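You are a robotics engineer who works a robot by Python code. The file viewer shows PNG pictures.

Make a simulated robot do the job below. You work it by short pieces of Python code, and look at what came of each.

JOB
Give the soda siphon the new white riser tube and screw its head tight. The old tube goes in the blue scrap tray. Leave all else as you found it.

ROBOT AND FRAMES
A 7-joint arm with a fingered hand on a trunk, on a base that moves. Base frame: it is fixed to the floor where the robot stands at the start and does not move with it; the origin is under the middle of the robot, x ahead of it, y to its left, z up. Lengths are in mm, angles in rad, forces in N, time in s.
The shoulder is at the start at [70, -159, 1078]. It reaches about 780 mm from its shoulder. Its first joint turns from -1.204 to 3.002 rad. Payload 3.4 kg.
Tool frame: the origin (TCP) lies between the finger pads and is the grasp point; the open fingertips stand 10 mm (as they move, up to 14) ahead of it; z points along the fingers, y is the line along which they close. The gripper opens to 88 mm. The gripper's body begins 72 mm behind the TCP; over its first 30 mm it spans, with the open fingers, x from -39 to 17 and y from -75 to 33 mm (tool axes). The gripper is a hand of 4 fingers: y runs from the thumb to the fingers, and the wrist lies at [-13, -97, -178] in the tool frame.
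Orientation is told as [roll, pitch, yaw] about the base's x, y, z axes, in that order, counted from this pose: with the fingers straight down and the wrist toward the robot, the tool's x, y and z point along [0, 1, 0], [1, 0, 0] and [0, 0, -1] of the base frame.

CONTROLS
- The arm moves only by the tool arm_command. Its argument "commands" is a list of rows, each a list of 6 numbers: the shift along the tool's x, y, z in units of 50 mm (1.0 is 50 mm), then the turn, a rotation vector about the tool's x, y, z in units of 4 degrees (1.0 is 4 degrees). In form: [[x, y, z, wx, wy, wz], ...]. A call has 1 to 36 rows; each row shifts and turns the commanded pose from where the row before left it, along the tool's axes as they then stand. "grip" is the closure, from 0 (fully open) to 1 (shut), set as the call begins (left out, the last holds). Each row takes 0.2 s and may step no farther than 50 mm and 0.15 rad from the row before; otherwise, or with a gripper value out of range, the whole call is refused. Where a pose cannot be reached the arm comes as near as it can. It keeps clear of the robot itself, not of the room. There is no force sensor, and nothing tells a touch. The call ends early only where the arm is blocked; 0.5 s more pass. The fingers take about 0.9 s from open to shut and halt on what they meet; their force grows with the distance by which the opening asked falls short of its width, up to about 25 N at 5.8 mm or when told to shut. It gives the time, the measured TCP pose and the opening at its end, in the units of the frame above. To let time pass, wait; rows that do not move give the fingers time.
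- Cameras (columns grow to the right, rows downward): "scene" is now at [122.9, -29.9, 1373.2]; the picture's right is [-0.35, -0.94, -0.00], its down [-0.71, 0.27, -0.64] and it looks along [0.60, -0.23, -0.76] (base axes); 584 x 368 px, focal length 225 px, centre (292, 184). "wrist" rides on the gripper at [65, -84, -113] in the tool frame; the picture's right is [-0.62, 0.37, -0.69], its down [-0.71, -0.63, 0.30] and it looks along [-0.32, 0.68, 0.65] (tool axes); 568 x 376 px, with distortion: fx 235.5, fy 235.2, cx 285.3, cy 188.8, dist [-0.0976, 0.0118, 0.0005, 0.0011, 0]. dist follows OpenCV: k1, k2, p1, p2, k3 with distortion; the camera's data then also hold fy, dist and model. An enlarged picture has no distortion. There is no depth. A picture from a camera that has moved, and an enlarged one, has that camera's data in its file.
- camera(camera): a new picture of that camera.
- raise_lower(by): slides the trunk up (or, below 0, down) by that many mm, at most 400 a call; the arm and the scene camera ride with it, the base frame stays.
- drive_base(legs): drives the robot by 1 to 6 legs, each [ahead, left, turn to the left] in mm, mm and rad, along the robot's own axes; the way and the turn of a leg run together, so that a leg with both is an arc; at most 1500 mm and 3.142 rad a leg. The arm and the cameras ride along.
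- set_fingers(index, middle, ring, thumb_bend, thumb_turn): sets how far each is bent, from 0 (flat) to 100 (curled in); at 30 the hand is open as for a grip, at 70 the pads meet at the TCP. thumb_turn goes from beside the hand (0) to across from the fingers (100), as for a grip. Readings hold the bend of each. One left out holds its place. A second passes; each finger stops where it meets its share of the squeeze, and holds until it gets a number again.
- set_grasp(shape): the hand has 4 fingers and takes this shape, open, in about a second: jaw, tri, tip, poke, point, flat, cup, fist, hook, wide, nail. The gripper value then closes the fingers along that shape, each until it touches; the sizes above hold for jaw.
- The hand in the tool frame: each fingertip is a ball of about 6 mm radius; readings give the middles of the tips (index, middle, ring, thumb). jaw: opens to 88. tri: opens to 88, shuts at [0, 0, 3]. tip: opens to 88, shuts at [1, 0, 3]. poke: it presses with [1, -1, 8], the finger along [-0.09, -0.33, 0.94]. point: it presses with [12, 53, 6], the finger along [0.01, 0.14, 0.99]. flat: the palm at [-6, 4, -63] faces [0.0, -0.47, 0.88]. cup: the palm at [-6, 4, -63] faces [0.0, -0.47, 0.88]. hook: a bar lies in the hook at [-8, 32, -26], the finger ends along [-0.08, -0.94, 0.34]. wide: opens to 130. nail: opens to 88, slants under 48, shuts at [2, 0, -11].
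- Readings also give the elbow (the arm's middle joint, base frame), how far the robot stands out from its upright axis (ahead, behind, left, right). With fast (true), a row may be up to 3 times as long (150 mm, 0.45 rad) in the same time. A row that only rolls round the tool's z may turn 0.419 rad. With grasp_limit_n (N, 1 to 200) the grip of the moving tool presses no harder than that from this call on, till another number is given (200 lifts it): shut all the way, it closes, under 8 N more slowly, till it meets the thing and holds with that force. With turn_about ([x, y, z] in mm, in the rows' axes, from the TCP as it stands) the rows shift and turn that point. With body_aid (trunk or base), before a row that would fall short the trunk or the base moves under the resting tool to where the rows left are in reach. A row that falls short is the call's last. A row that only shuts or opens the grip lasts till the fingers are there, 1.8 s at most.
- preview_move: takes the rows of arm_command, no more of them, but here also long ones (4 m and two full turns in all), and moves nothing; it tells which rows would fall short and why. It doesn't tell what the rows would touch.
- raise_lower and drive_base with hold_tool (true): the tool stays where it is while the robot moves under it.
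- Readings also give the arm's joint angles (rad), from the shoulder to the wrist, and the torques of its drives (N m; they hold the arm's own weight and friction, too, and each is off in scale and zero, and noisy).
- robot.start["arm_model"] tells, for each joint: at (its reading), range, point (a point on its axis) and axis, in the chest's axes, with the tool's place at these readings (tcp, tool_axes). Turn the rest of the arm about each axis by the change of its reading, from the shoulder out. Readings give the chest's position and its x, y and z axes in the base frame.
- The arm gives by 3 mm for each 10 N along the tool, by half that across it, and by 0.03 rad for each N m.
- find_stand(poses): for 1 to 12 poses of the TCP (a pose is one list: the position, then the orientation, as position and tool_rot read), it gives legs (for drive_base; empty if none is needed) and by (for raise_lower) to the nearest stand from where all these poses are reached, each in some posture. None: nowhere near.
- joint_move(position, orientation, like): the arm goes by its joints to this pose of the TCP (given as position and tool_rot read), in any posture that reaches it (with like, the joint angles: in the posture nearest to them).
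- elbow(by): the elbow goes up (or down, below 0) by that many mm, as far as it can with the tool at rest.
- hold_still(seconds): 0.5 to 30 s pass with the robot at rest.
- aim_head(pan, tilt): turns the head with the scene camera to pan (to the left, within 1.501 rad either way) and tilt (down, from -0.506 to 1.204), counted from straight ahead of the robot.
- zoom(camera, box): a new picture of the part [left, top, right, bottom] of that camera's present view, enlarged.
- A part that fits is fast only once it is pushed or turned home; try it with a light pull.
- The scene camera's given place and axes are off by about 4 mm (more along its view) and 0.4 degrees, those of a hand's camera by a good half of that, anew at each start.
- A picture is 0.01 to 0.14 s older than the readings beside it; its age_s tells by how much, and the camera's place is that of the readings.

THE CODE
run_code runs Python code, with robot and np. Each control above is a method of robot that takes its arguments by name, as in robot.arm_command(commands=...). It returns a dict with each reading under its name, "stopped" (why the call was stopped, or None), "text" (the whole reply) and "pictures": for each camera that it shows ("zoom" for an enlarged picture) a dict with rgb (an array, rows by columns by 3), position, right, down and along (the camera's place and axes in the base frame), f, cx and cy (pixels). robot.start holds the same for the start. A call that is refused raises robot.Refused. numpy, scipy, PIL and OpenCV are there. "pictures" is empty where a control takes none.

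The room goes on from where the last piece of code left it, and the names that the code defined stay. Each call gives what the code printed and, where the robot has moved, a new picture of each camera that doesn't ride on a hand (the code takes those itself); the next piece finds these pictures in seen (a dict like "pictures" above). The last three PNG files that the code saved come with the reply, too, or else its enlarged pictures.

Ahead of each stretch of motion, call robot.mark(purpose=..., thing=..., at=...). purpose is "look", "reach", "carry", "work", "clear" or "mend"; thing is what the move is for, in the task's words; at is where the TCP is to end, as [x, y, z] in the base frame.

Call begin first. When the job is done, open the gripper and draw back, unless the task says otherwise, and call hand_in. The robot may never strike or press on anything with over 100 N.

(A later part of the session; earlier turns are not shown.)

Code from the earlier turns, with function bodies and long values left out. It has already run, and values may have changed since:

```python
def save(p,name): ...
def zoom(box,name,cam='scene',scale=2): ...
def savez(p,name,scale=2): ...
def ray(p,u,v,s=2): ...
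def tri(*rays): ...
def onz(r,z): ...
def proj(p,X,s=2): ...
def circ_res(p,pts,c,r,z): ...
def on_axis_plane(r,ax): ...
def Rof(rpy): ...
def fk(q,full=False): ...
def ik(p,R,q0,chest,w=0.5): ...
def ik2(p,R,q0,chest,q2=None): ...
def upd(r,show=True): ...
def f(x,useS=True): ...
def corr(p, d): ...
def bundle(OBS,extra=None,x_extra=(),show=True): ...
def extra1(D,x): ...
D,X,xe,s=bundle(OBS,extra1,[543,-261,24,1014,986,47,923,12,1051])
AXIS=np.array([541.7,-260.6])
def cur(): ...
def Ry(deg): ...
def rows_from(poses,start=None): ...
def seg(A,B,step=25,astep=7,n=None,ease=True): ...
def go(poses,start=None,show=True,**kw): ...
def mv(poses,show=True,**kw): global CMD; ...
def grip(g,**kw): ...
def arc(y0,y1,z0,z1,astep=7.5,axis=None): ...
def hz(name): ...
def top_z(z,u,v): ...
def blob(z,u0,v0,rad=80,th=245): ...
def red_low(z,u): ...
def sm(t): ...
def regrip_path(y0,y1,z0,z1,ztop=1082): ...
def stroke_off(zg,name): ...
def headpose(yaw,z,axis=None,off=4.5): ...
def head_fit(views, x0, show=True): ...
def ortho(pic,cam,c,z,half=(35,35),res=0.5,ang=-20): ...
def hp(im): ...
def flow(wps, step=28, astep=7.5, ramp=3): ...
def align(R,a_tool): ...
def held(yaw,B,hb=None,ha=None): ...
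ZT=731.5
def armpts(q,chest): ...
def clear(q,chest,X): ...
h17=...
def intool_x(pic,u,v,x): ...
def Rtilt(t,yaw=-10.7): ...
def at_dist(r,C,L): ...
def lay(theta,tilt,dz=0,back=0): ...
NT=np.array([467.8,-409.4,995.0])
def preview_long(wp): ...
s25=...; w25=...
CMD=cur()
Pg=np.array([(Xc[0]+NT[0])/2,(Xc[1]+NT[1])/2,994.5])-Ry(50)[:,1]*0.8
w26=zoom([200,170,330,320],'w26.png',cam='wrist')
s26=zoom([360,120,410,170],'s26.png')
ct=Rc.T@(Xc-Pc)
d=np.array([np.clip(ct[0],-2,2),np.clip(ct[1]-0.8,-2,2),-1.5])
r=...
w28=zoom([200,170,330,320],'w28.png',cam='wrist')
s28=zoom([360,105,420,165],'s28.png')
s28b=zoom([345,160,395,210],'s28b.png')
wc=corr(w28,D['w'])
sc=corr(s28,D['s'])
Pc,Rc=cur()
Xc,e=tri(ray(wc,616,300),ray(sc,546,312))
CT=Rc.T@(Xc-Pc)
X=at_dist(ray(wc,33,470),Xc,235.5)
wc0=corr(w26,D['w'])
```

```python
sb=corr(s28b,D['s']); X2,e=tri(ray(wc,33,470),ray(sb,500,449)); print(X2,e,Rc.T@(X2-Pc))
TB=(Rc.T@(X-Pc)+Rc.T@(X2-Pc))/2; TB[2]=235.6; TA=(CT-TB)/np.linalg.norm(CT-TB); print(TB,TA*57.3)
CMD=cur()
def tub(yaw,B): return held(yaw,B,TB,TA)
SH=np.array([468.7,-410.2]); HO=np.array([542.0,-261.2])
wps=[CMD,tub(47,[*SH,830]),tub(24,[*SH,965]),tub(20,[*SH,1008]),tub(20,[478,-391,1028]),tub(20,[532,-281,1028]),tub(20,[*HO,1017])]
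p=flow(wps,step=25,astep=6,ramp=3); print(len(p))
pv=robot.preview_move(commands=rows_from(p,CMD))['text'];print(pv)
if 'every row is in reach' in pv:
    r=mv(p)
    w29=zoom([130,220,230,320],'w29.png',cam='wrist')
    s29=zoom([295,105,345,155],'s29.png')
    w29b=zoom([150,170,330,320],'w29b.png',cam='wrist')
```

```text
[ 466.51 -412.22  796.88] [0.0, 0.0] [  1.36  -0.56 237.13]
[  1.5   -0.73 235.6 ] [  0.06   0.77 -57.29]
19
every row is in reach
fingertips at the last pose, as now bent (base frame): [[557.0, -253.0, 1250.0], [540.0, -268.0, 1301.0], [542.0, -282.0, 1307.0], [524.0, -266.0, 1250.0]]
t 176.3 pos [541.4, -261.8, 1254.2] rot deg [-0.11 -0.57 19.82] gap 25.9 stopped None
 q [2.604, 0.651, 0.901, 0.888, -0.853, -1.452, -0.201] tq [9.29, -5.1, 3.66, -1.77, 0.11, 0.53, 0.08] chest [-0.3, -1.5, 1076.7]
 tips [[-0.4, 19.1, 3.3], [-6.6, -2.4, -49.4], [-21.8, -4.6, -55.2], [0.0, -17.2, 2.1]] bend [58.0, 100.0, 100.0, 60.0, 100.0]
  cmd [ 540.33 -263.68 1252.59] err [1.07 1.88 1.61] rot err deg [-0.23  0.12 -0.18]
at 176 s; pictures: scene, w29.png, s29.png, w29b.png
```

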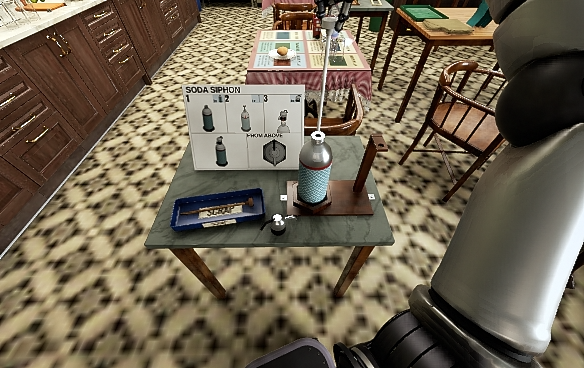

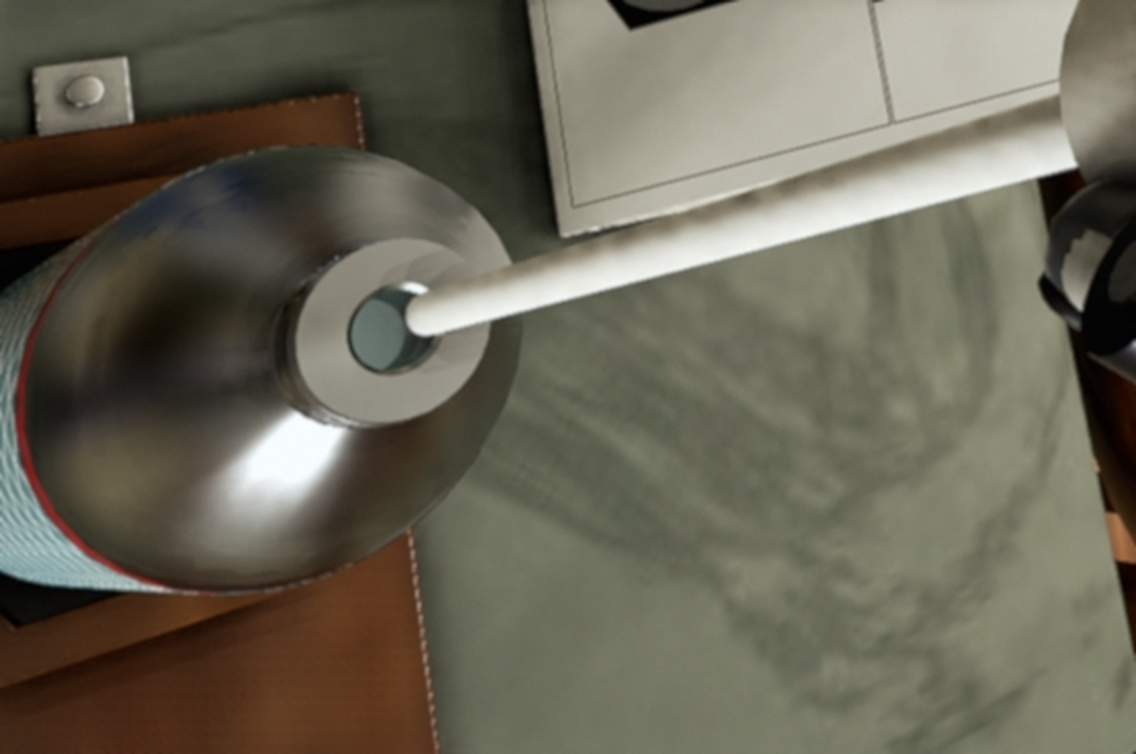

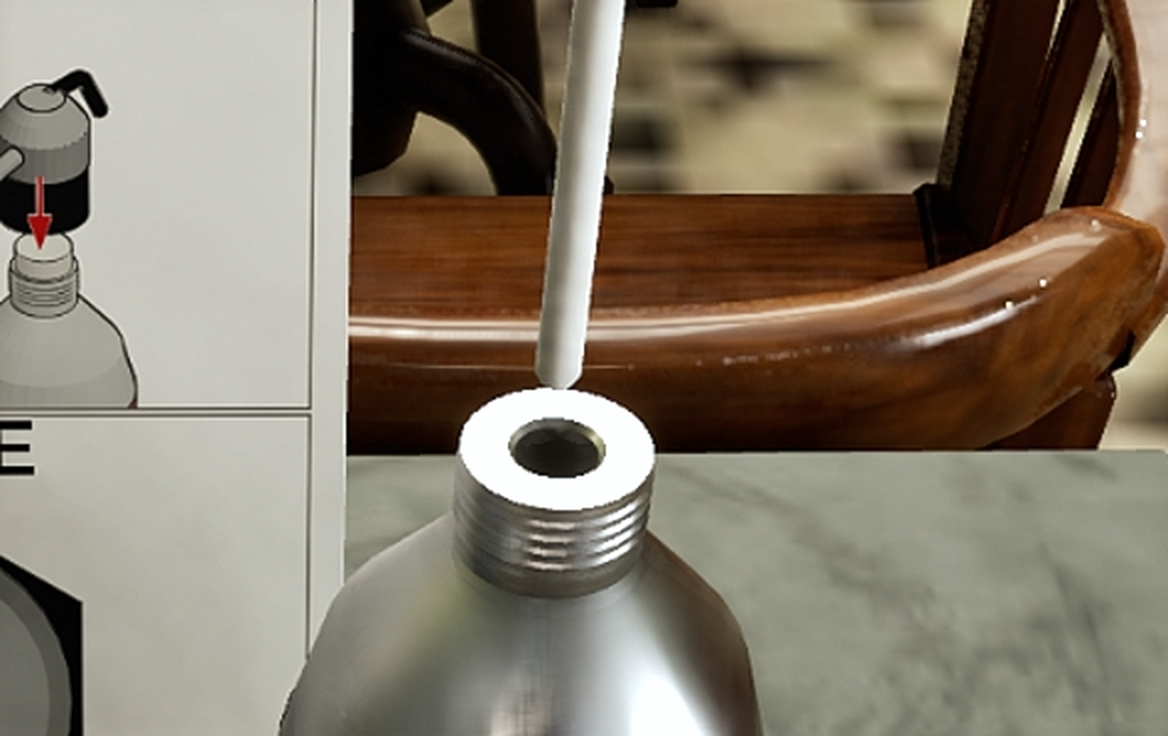

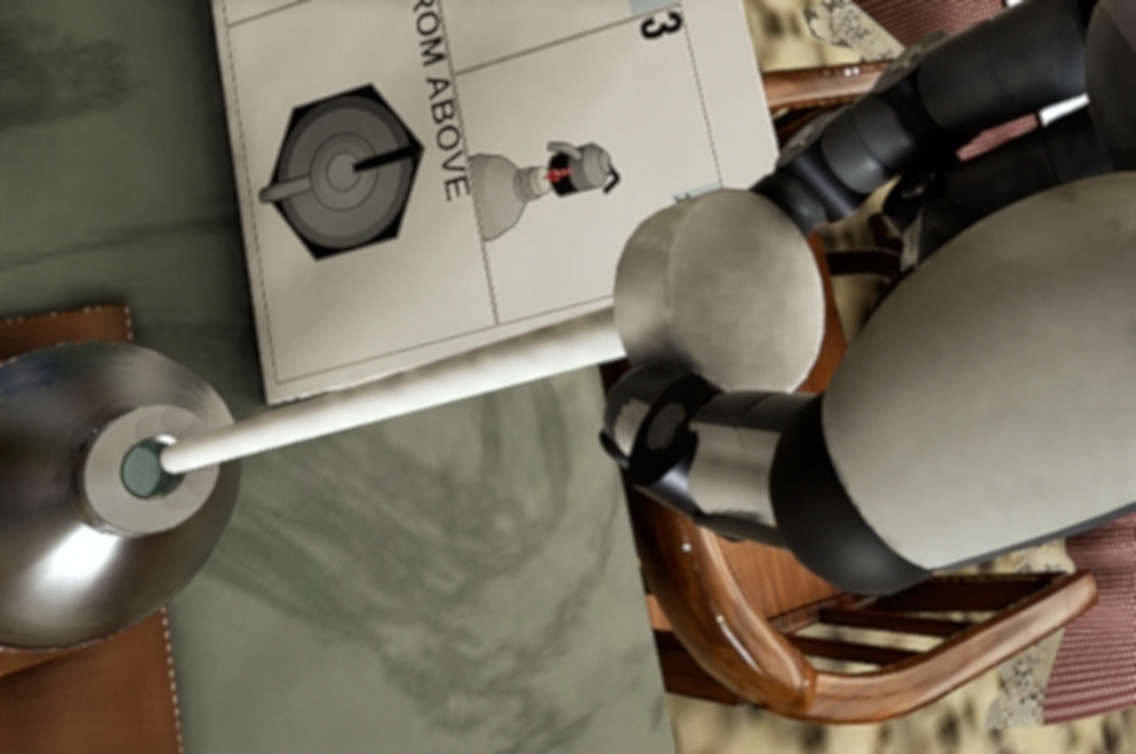

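```python
wc=corr(w29,D['w']); sc=corr(s29,D['s']); Pc,Rc=cur()
Xh,e=tri(ray(wc,393,330),ray(sc,558,448)); Xt,e2=tri(ray(wc,427,316),ray(sc,558,374))
print('hole',Xh,e,'tip',Xt,e2,'diff',Xt-Xh, Rc.T@(Xt-Pc))
dxy=np.r_[(Xh-Xt)[:2],0]
if np.linalg.norm(dxy)<5:
    P0=CMD[0]+dxy; R_=CMD[1]
    drop=Xt[2]+235.6-1015.5   # to the seated height
    print('drop',drop)
    p=[(CMD[0]+dxy*0.7+[0,0,-3],R_),(P0+[0,0,-8],R_),(P0+[0,0,-16],R_),(P0+[0,0,-26],R_)]
    r=mv(p)
    s30=zoom([295,105,345,155],'s30.png')
    w30=zoom([150,170,330,320],'w30.png',cam='wrist')
```

```text
hole [ 539.61 -260.04 1006.18] [0.4, 0.4] tip [ 541.61 -259.7  1020.59] [0.5, 0.5] diff [ 2.    0.35 14.41] [  2.38  -1.42 233.6 ]
drop 240.69066846748888
t 177.7 pos [537.0, -261.0, 1227.5] rot deg [-0.11 -0.69 19.82] gap 25.9 stopped None
 q [2.627, 0.754, 0.909, 1.082, -0.92, -1.381, -0.127] tq [8.9, -4.81, 3.76, -1.69, 0.03, 0.48, 0.06] chest [-0.4, -1.5, 1076.9]
 tips [[-0.4, 19.1, 3.3], [-6.6, -2.4, -49.4], [-21.8, -4.6, -55.2], [0.0, -17.2, 2.1]] bend [58.0, 100.0, 100.0, 60.0, 100.0]
  cmd [ 538.33 -264.02 1226.59] err [-1.33  3.02  0.91] rot err deg [-0.19  0.01 -0.18]
at 178 s; pictures: scene, s30.png, w30.png
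```

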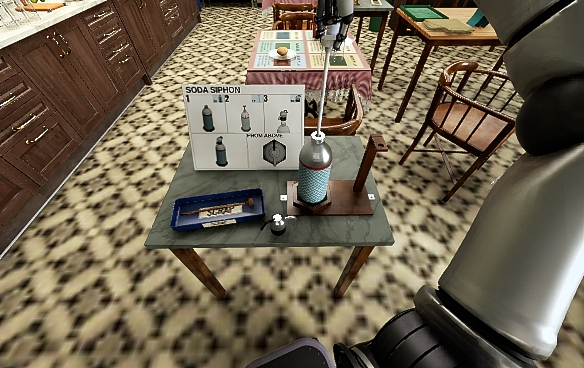

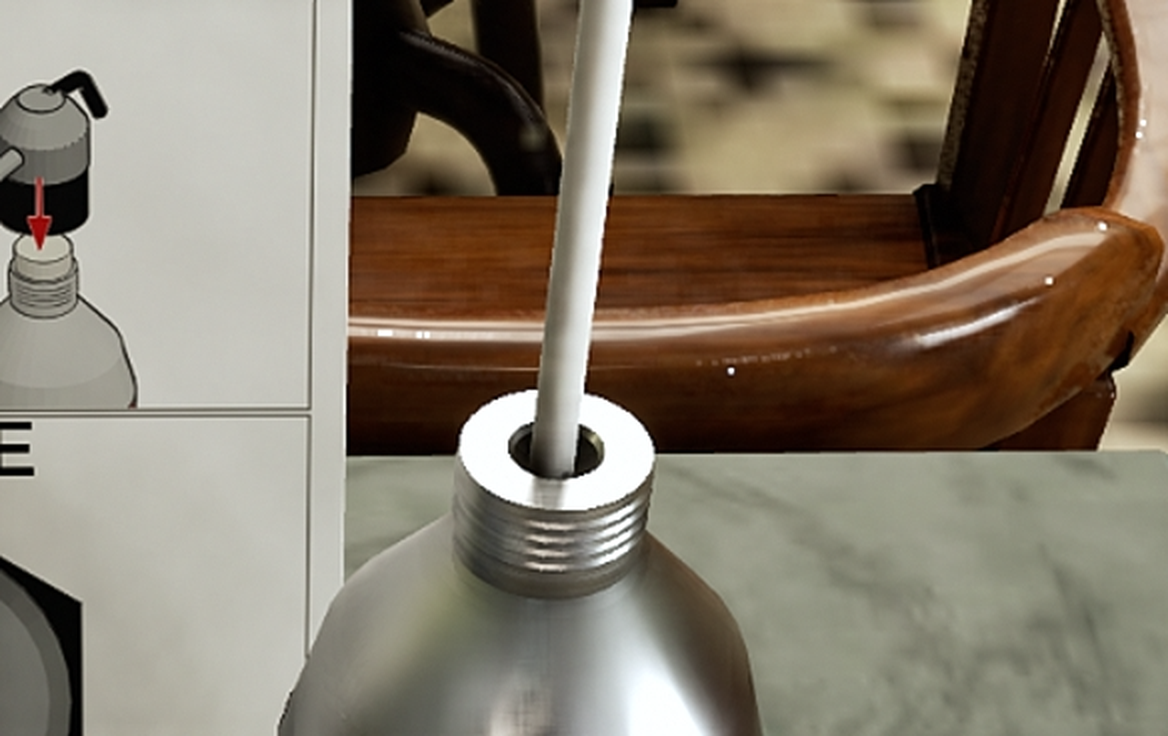

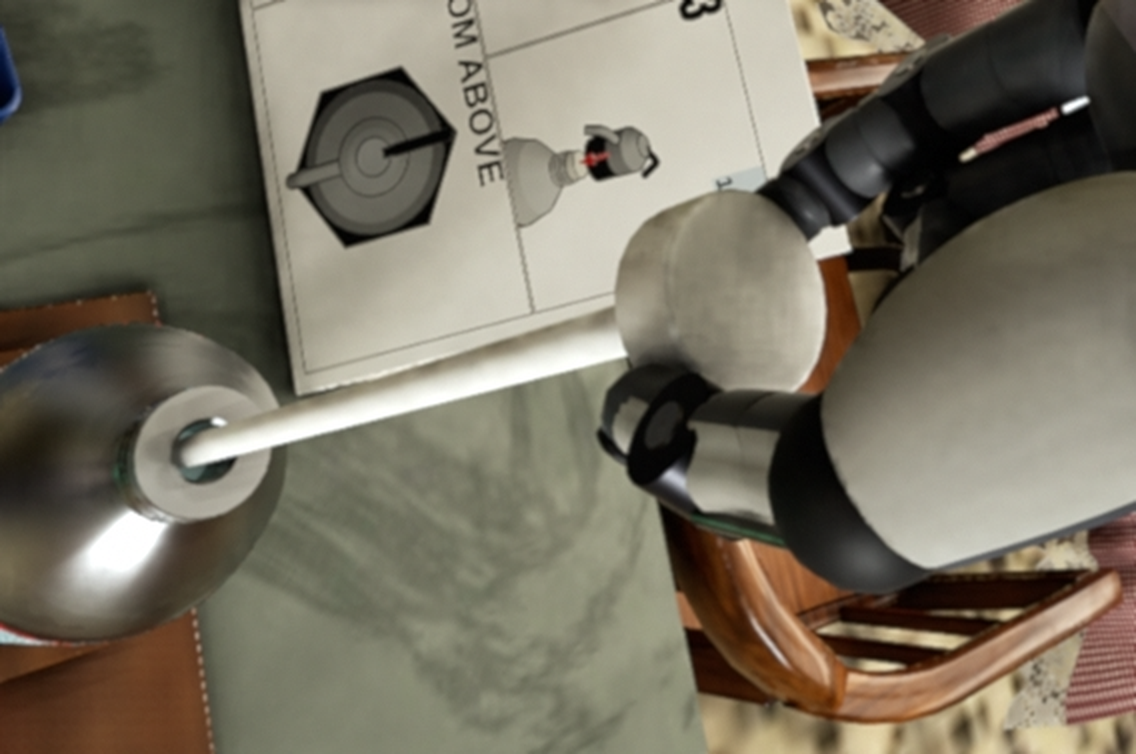

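```python
Pc,Rc=cur(); capnow=Pc+Rc@CT
d=np.array([541.5,-260.8,1015.5+20])-capnow; print(d)
r=mv(flow([CMD,(CMD[0]+d,CMD[1])],step=24,ramp=3))
s31=zoom([295,105,345,155],'s31.png')
w31=zoom([200,170,330,320],'w31.png',cam='wrist')
```

```text
[   2.82   -2.27 -191.86]
t 180.5 pos [540.9, -263.8, 1035.3] rot deg [ 0.06 -0.69 20.  ] gap 25.9 stopped None
 q [2.569, 1.059, 0.696, 1.648, -1.178, -0.937, 0.051] tq [8.46, -5.73, 5.44, -1.53, -0.17, 0.53, 0.05] chest [-0.5, -1.8, 1077.1]
 tips [[-0.4, 19.0, 3.0], [-6.6, -2.4, -49.4], [-21.8, -4.6, -55.2], [-0.1, -17.2, 1.8]] bend [58.0, 100.0, 100.0, 60.0, 100.0]
  cmd [ 541.15 -266.3  1034.73] err [-0.25  2.5   0.57] rot err deg [-0.03  0.07 -0.  ]
at 181 s; pictures: scene, s31.png, w31.png
```

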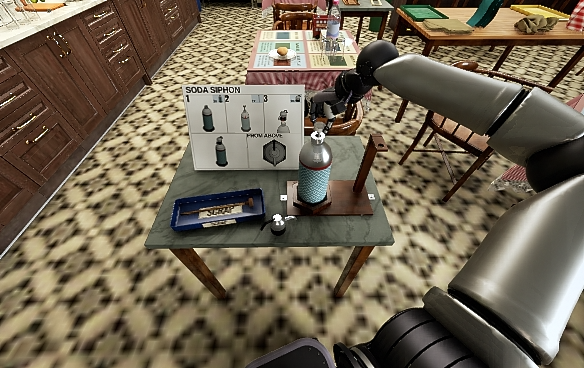

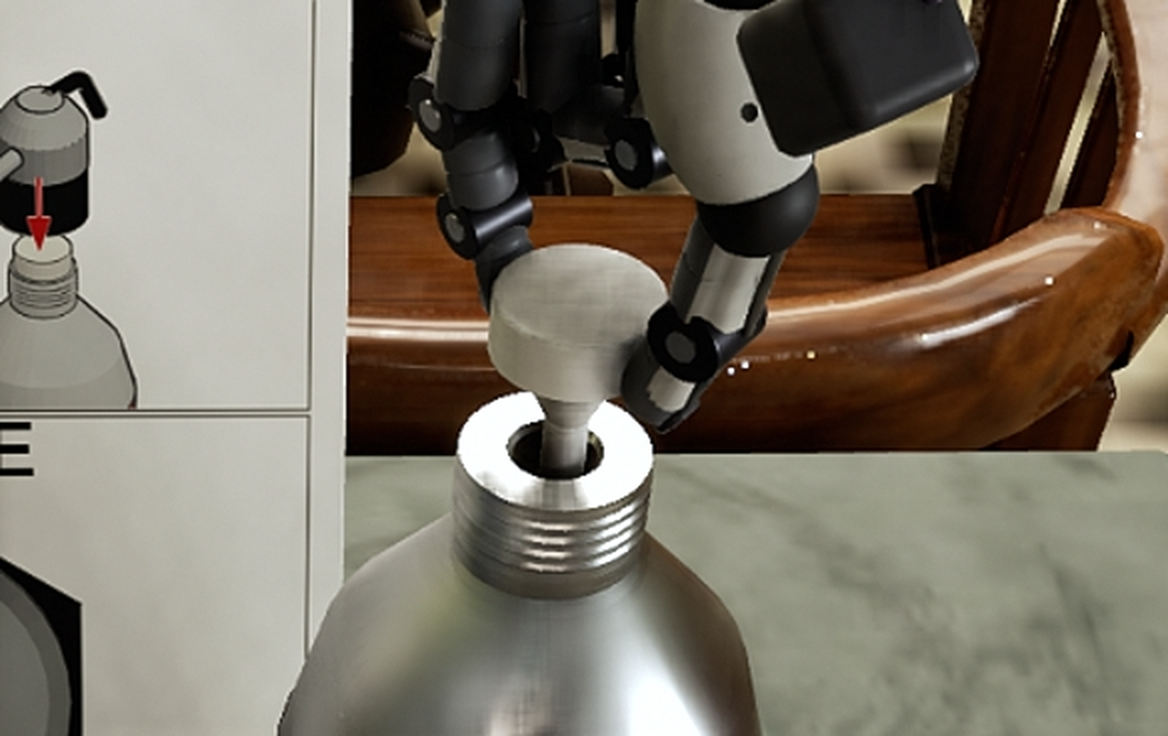

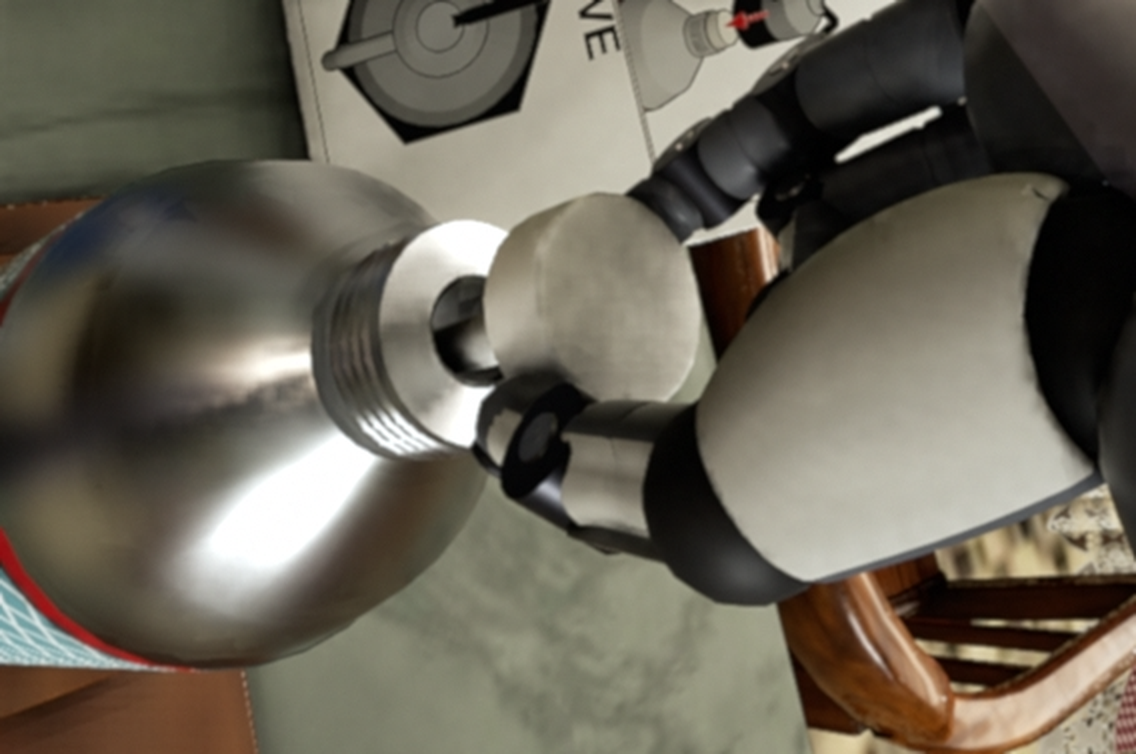

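```python
P0=CMD[0]+[0.2,1.4,0]
r=mv([(P0+[0,0,z],CMD[1]) for z in (-3,-8,-13,-17,-20,-21.5)])
s32=zoom([295,120,345,170],'s32.png')
w32=zoom([200,170,330,320],'w32.png',cam='wrist')
```

```text
t 182.3 pos [541.2, -263.7, 1017.0] rot deg [-0.23 -1.26 19.94] gap 23.8 stopped None
 q [2.555, 1.077, 0.668, 1.681, -1.211, -0.883, 0.068] tq [5.81, -5.43, 3.09, -0.03, 0.1, -0.58, -0.04] chest [-1.1, -0.9, 1077.2]
 tips [[0.4, 19.2, 2.9], [-6.6, -2.4, -49.4], [-21.8, -4.6, -55.2], [-0.8, -16.1, 3.3]] bend [58.0, 100.0, 100.0, 61.0, 100.0]
  cmd [ 541.35 -264.9  1013.23] err [-0.15  1.2   3.77] rot err deg [-0.11 -0.56 -0.07]
at 182 s; pictures: scene, s32.png, w32.png
```

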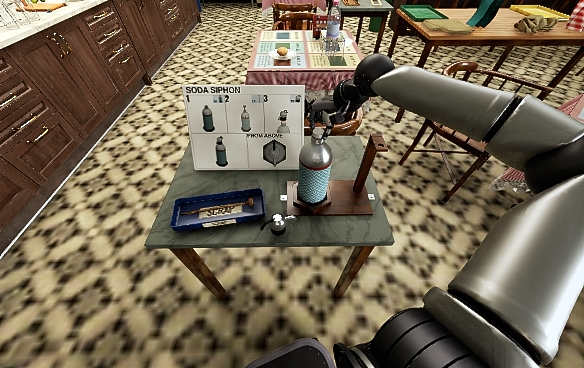

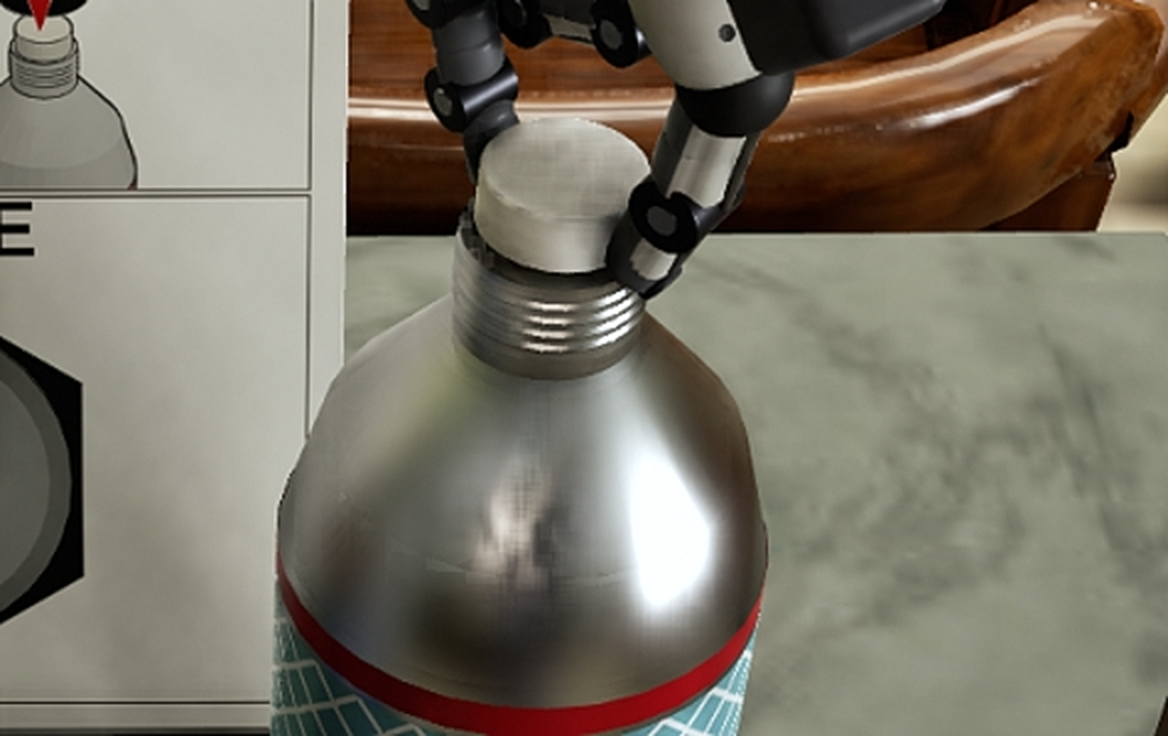

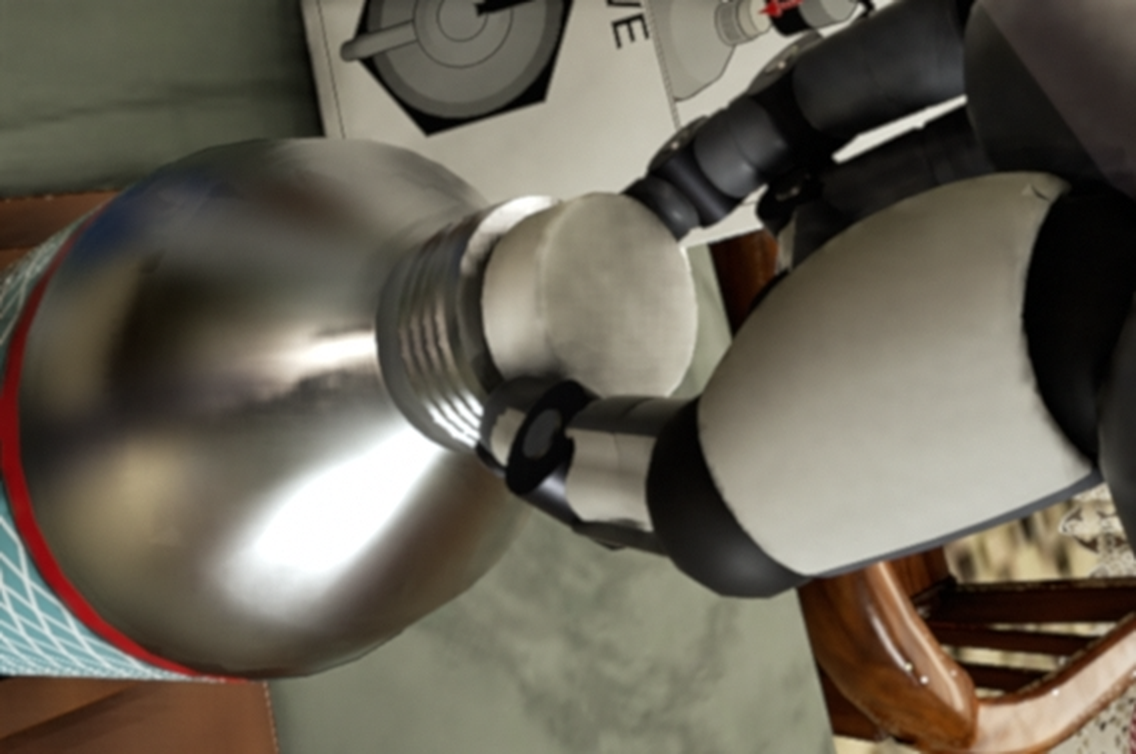

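```python
robot.mark(purpose='clear',thing='new white riser tube',at=[float(x) for x in CMD[0]+[0,0,50]])
r=grip(0.35)
s33=zoom([295,120,345,170],'s33.png')
w33=zoom([200,170,330,320],'w33.png',cam='wrist')
```

```text
t 183.7 pos [540.3, -262.9, 1012.3] rot deg [-0.11 -0.69 19.88] gap 57.8 stopped None
 q [2.552, 1.075, 0.667, 1.682, -1.211, -0.885, 0.068] tq [8.63, -6.47, 5.96, -1.86, 0.01, 0.43, 0.0] chest [-0.7, -1.4, 1077.4]
 tips [[-0.4, 34.3, 2.4], [-7.0, -3.6, -39.7], [-20.8, -5.8, -46.4], [0.2, -34.4, 3.0]] bend [43.0, 93.0, 96.0, 43.0, 100.0]
at 184 s; pictures: scene, s33.png, w33.png
```

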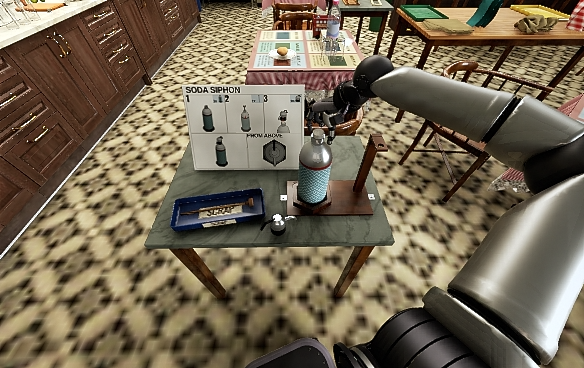

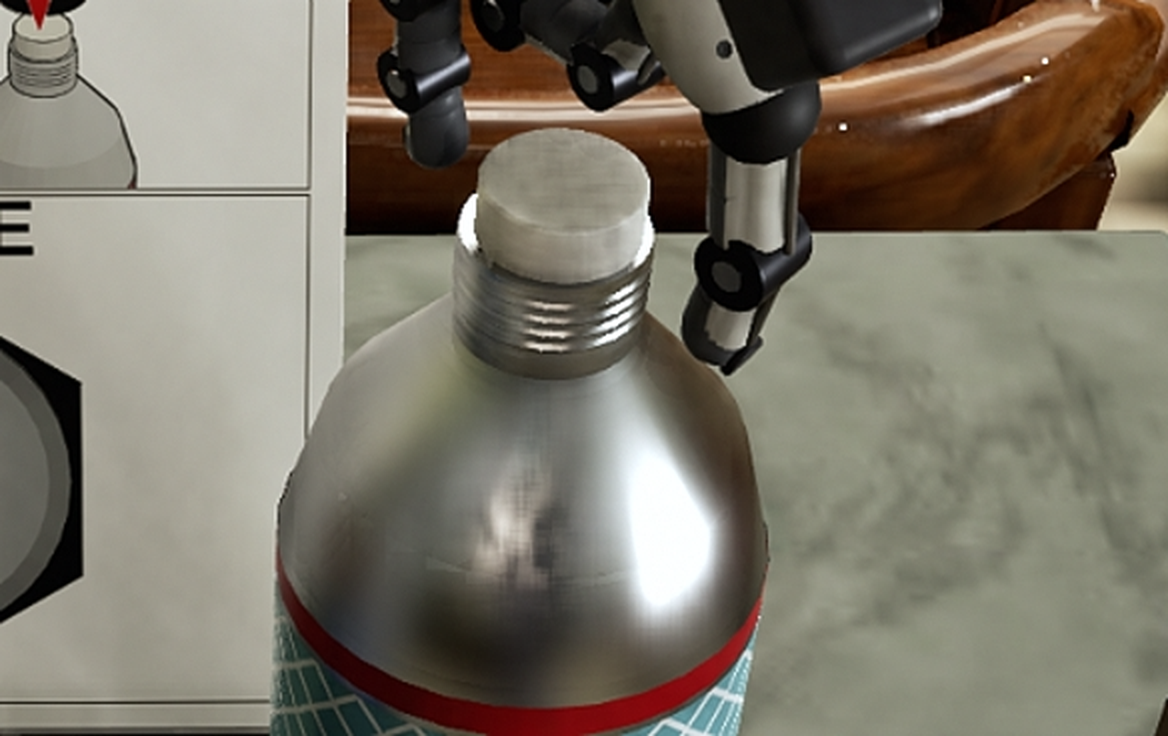

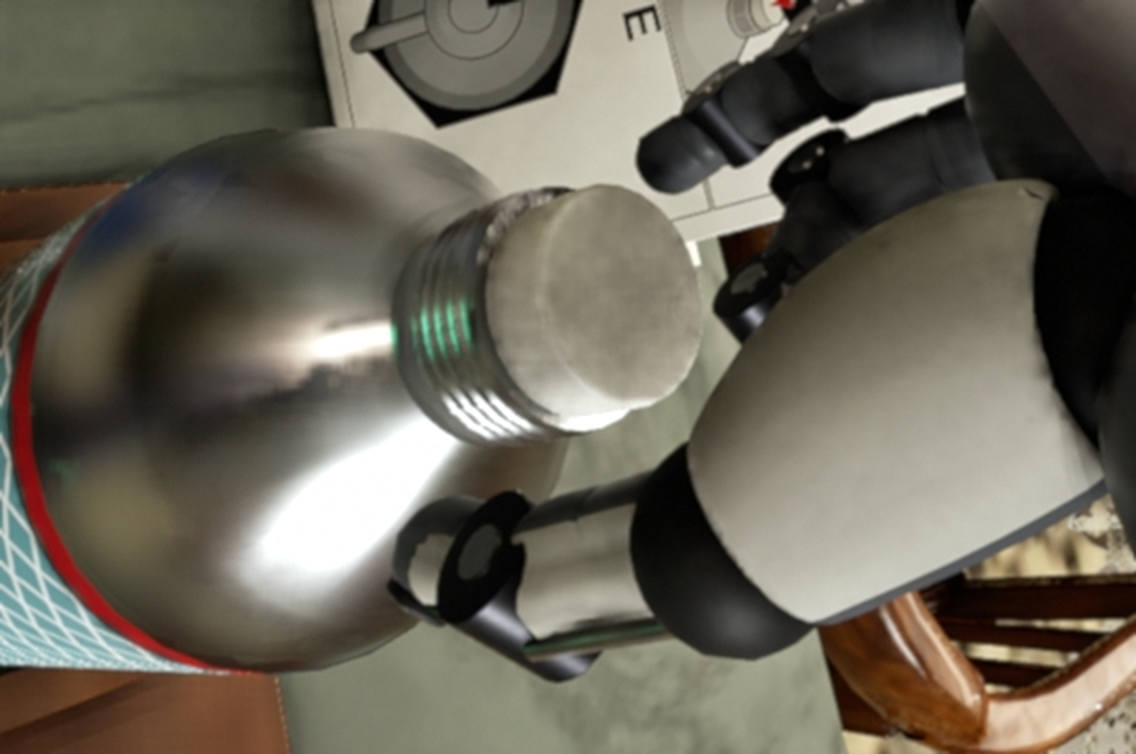

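```python
hc=corr(h17,D['s'])
Ht=onz(ray(hc,618,261),ZT+63.8); Lv=onz(ray(hc,386,432),ZT+27.7); Sp=onz(ray(hc,884,280),ZT+21)
print(Ht,Lv,Sp,np.degrees(np.arctan2(*(Lv-Sp)[[1,0]])))
print(circ_res(hc,[(524,415),(560,443),(625,456),(700,430),(738,385)],Ht[:2],0,ZT+28.4),circ_res(hc,[(530,478),(570,509),(630,522),(700,503),(738,458)],Ht[:2],0,ZT))
HP=Ht[:2].copy(); CMD=cur()
YOFF=-0.8
hy=0.0
wps=[CMD,(CMD[0]+[0,0,42],Ry(19)),(np.array([500,-175,1048.]),Ry(12)),(np.array([470,-118,950.]),Ry(4)),headpose(hy,838,HP)]
p=flow(wps,step=32); print(len(p))
pv=robot.preview_move(commands=rows_from(p,CMD))['text'];print(pv)
if 'every row is in reach' in pv:
    robot.mark(purpose='reach',thing='siphon head',at=[float(x) for x in headpose(hy,766,HP)[0]])
    r=mv(p)
    r=upd(robot.set_grasp(shape='jaw'))
    w34=zoom([150,170,330,330],'w34.png',cam='wrist')
    s34=zoom([295,120,345,170],'s34.png')
```

```text
[ 469.05 -114.17  795.3 ] [468.83 -61.9  759.2 ] [ 469.97 -172.55  752.5 ] 90.59258588954648
[np.float64(25.538524330466586), np.float64(25.111013973236993), np.float64(24.605289097858986), np.float64(24.50684123858065), np.float64(24.917794743630317)] [np.float64(25.798854351095823), np.float64(25.08121428552819), np.float64(24.811201174116448), np.float64(25.360576510131015), np.float64(24.94162368049415)]
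15
every row is in reach
fingertips at the last pose, as now bent (base frame): [[504.0, -111.0, 835.0], [465.0, -117.0, 878.0], [463.0, -131.0, 885.0], [434.0, -111.0, 835.0]]
t 187.8 pos [467.9, -109.7, 836.3] rot deg [-0.46 -0.29  0.23] gap 57.8 stopped None
 q [2.241, 0.67, 0.569, 2.206, -2.29, -0.824, 1.812] tq [8.97, -2.44, 4.83, -1.1, -0.41, -0.12, 0.02] chest [-0.5, -0.9, 1077.9]
 tips [[-0.4, 34.3, 2.4], [-7.0, -4.0, -40.7], [-20.8, -5.8, -46.4], [0.2, -34.4, 3.0]] bend [44.0, 93.0, 95.0, 42.0, 100.0]
  cmd [ 468.25 -109.67  838.  ] err [-0.35 -0.03 -1.7 ] rot err deg [-0.46 -0.29  0.23]
t 188.7 pos [467.7, -109.6, 836.3] rot deg [-0.34 -0.17  0.23] gap 80.5 stopped None
 q [2.241, 0.67, 0.569, 2.206, -2.29, -0.824, 1.812] tq [9.71, -1.75, 4.3, -1.11, -0.36, -0.08, 0.0] chest [1.1, -0.6, 1077.7]
 tips [[5.1, 48.9, 2.3], [-9.9, 45.5, 3.7], [-22.7, 43.0, 1.9], [-0.1, -48.7, 2.5]] bend [30.0, 34.0, 36.0, 34.0, 97.0]
at 189 s; pictures: scene, w34.png, s34.png
```

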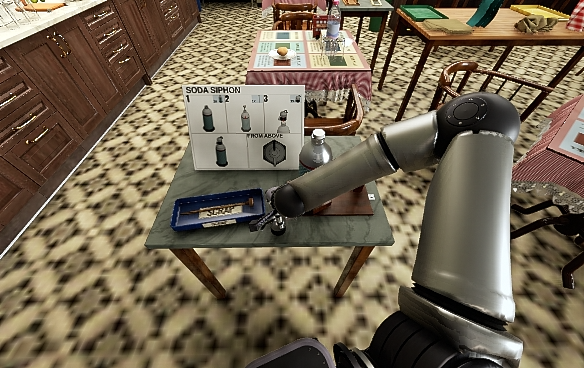

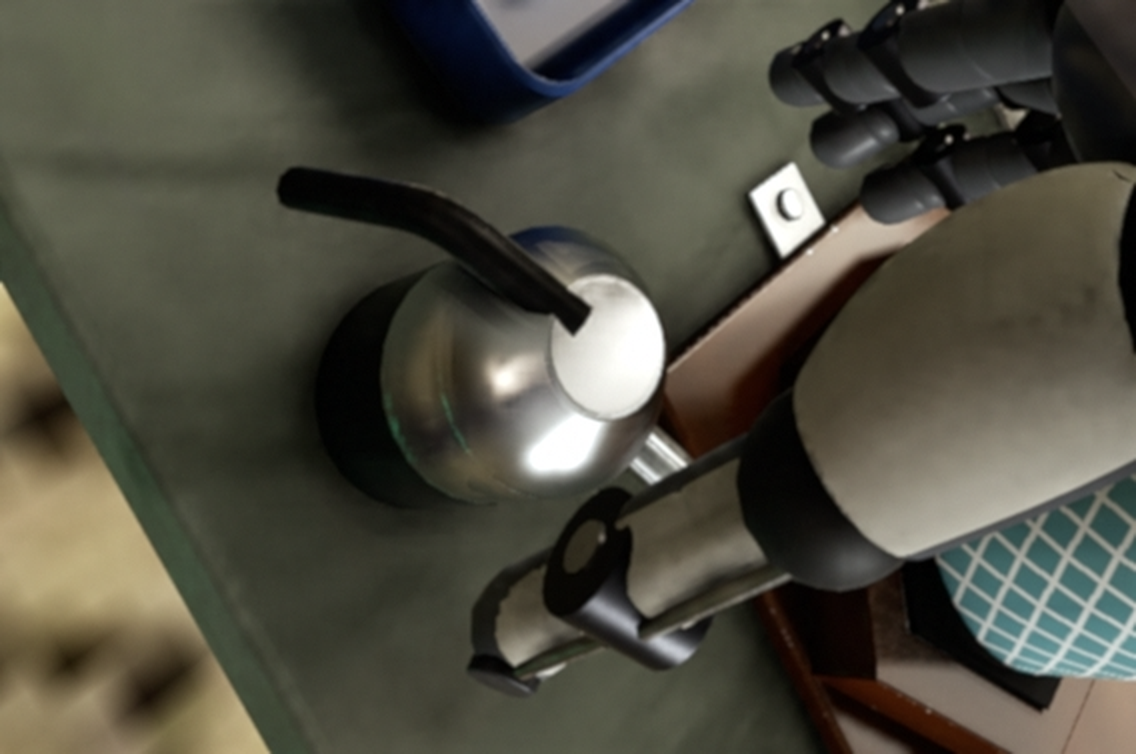

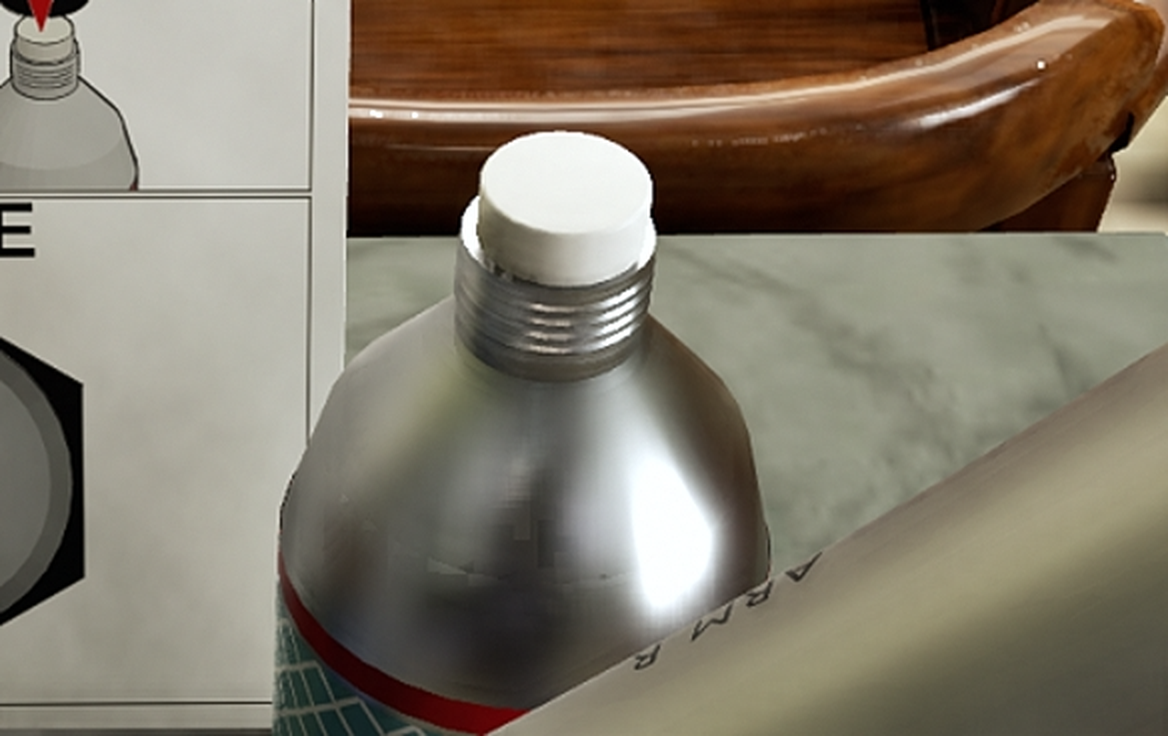

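```python
wc=corr(w34,D['w']); Pc,Rc=cur()
Xt,e=tri(ray(wc,608,347),ray(hc,618,261)); print(Xt,e,onz(ray(wc,608,347),795.8))
HP=(Xt[:2]+onz(ray(wc,608,347),795.8)[:2])/2; print(HP)
CMD=cur(); YOFF=-0.5
r=mv(flow([CMD,headpose(0.3,800,HP),headpose(0.5,766.5,HP)],step=16,ramp=2),grip=0.18,grasp_limit_n=200)
w35=zoom([180,150,380,330],'w35.png',cam='wrist')
r=grip(1.0)
w36=zoom([180,150,380,330],'w36.png',cam='wrist')
```

```text
[ 464.79 -113.13  802.46] [0.0, 0.0] [ 468.51 -116.31  795.8 ]
[ 466.65 -114.72]
t 190.6 pos [468.1, -111.9, 769.7] rot deg [0.34 0.11 0.23] gap 70.0 stopped None
 q [2.007, 0.66, 0.579, 2.122, -2.525, -0.829, 1.95] tq [9.59, -1.74, 4.45, -0.29, -0.43, -0.12, 0.0] chest [1.2, -0.6, 1077.7]
 tips [[5.3, 41.5, 2.6], [-9.4, 42.3, 2.5], [-22.0, 42.8, 0.8], [-0.8, -42.9, 1.6]] bend [37.0, 37.0, 37.0, 39.0, 98.0]
  cmd [ 466.11 -110.22  766.5 ] err [ 1.99 -1.68  3.2 ] rot err deg [ 0.34  0.12 -0.27]
t 192.3 pos [467.8, -112.0, 769.4] rot deg [0.34 0.11 0.34] gap 39.6 stopped None
 q [2.005, 0.66, 0.579, 2.122, -2.527, -0.829, 1.95] tq [10.36, -1.45, 4.61, -0.37, -0.52, -0.17, 0.06] chest [1.2, -0.7, 1077.7]
 tips [[5.8, 25.7, 4.2], [-9.1, 26.8, 2.6], [-23.8, 22.8, -0.6], [0.7, -24.8, 2.2]] bend [52.0, 51.0, 55.0, 52.0, 100.0]
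at 192 s; pictures: scene, w35.png, w36.png
```

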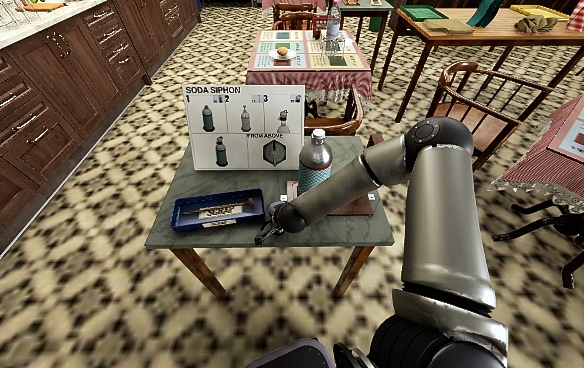

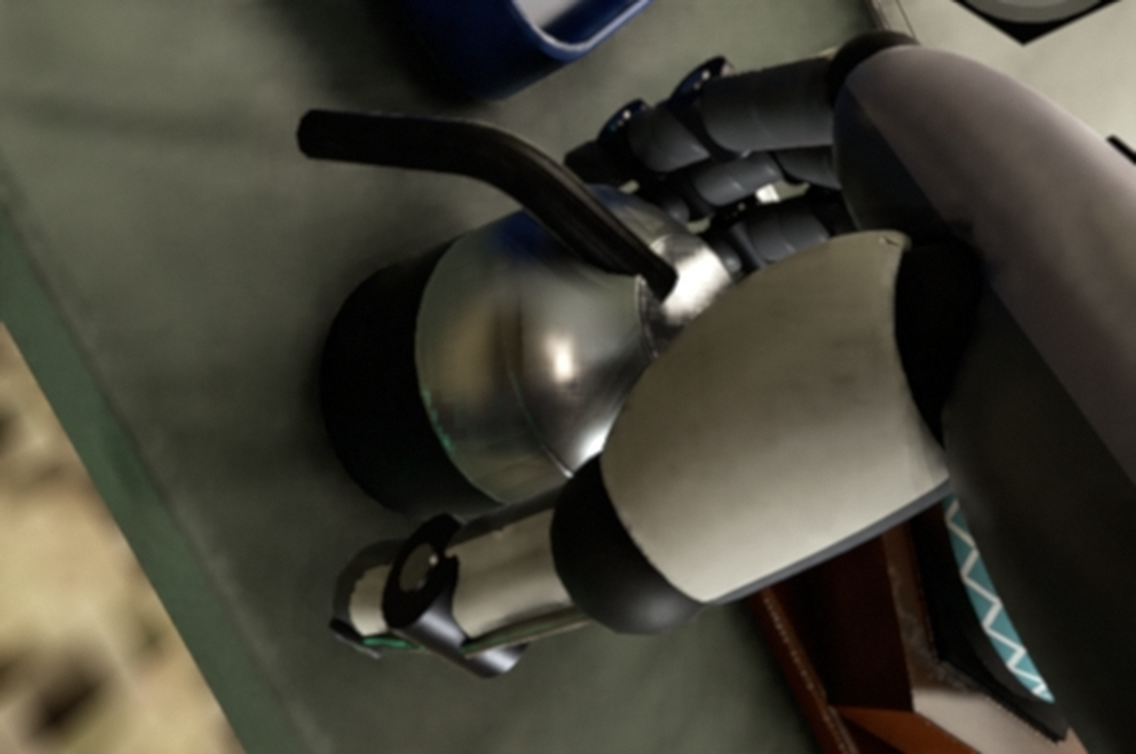

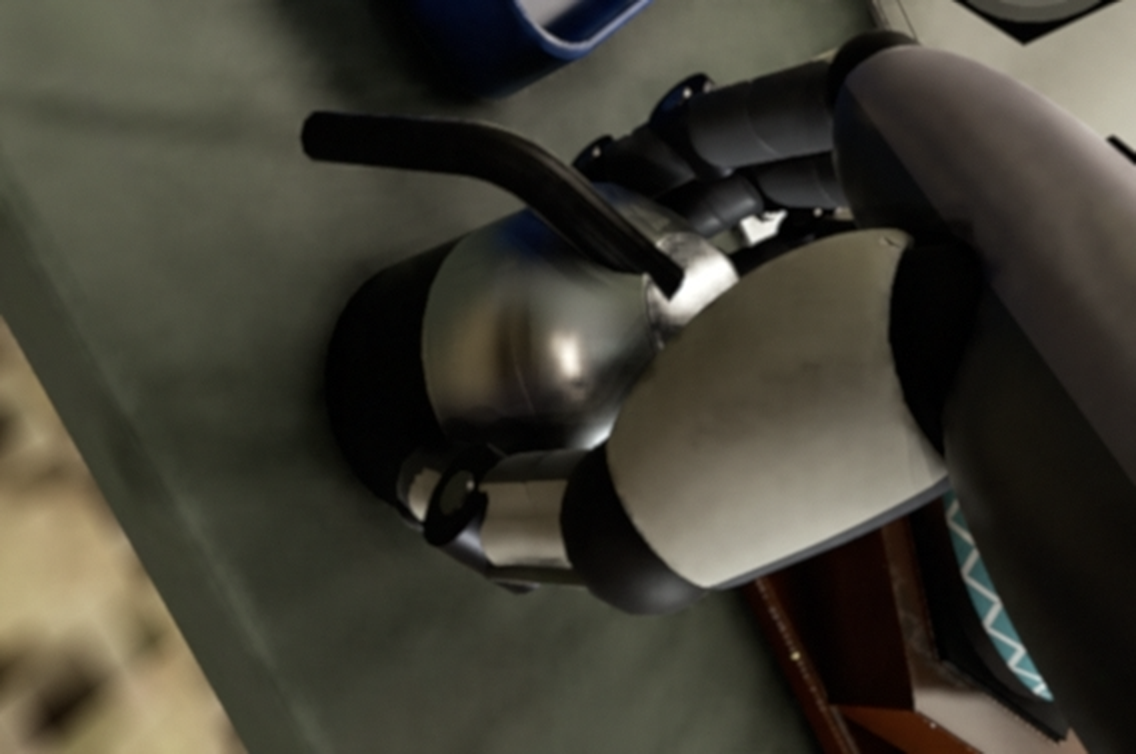

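```python
CMD=cur()
HB=np.array([-4.3,1.0,36.0]); HA=np.array([0.001,0,-1.]); HA/=np.linalg.norm(HA)
wps=[CMD,(CMD[0]+[0,0,50],CMD[1]),held(18,[470,-120,930]),held(44,[495,-168,1040]),held(66,[536,-250,1043]),held(70,[*AXIS,1026])]
p=flow(wps,step=26,ramp=3); print(len(p))
pv=robot.preview_move(commands=rows_from(p,CMD))['text'];print(pv)
if 'every row is in reach' in pv:
    robot.mark(purpose='carry',thing='siphon head',at=[float(x) for x in held(70,[*AXIS,996])[0]])
    r=mv(p)
    w37=zoom([180,150,380,330],'w37.png',cam='wrist')
    s37=zoom([292,98,352,158],'s37.png')
```

```text
21
every row is in reach
fingertips at the last pose, as now bent (base frame): [[540.0, -232.0, 1058.0], [554.0, -236.0, 1058.0], [566.0, -245.0, 1061.0], [528.0, -282.0, 1059.0]]
t 197.1 pos [538.8, -257.9, 1061.2] rot deg [ 0.06  0.17 69.67] gap 34.7 stopped None
 q [2.278, 0.899, 0.937, 1.147, -0.606, -1.396, -1.093] tq [11.24, -4.52, 5.54, -1.82, 0.45, 0.27, 0.02] chest [1.7, -1.0, 1078.1]
 tips [[5.9, 24.8, 3.0], [-9.1, 26.8, 2.6], [-22.8, 19.6, 0.7], [0.7, -24.8, 2.2]] bend [52.0, 51.0, 58.0, 55.0, 100.0]
  cmd [ 537.35 -260.08 1062.  ] err [ 1.45  2.18 -0.8 ] rot err deg [-0.16  0.06 -0.33]
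at 197 s; pictures: scene, w37.png, s37.png
```

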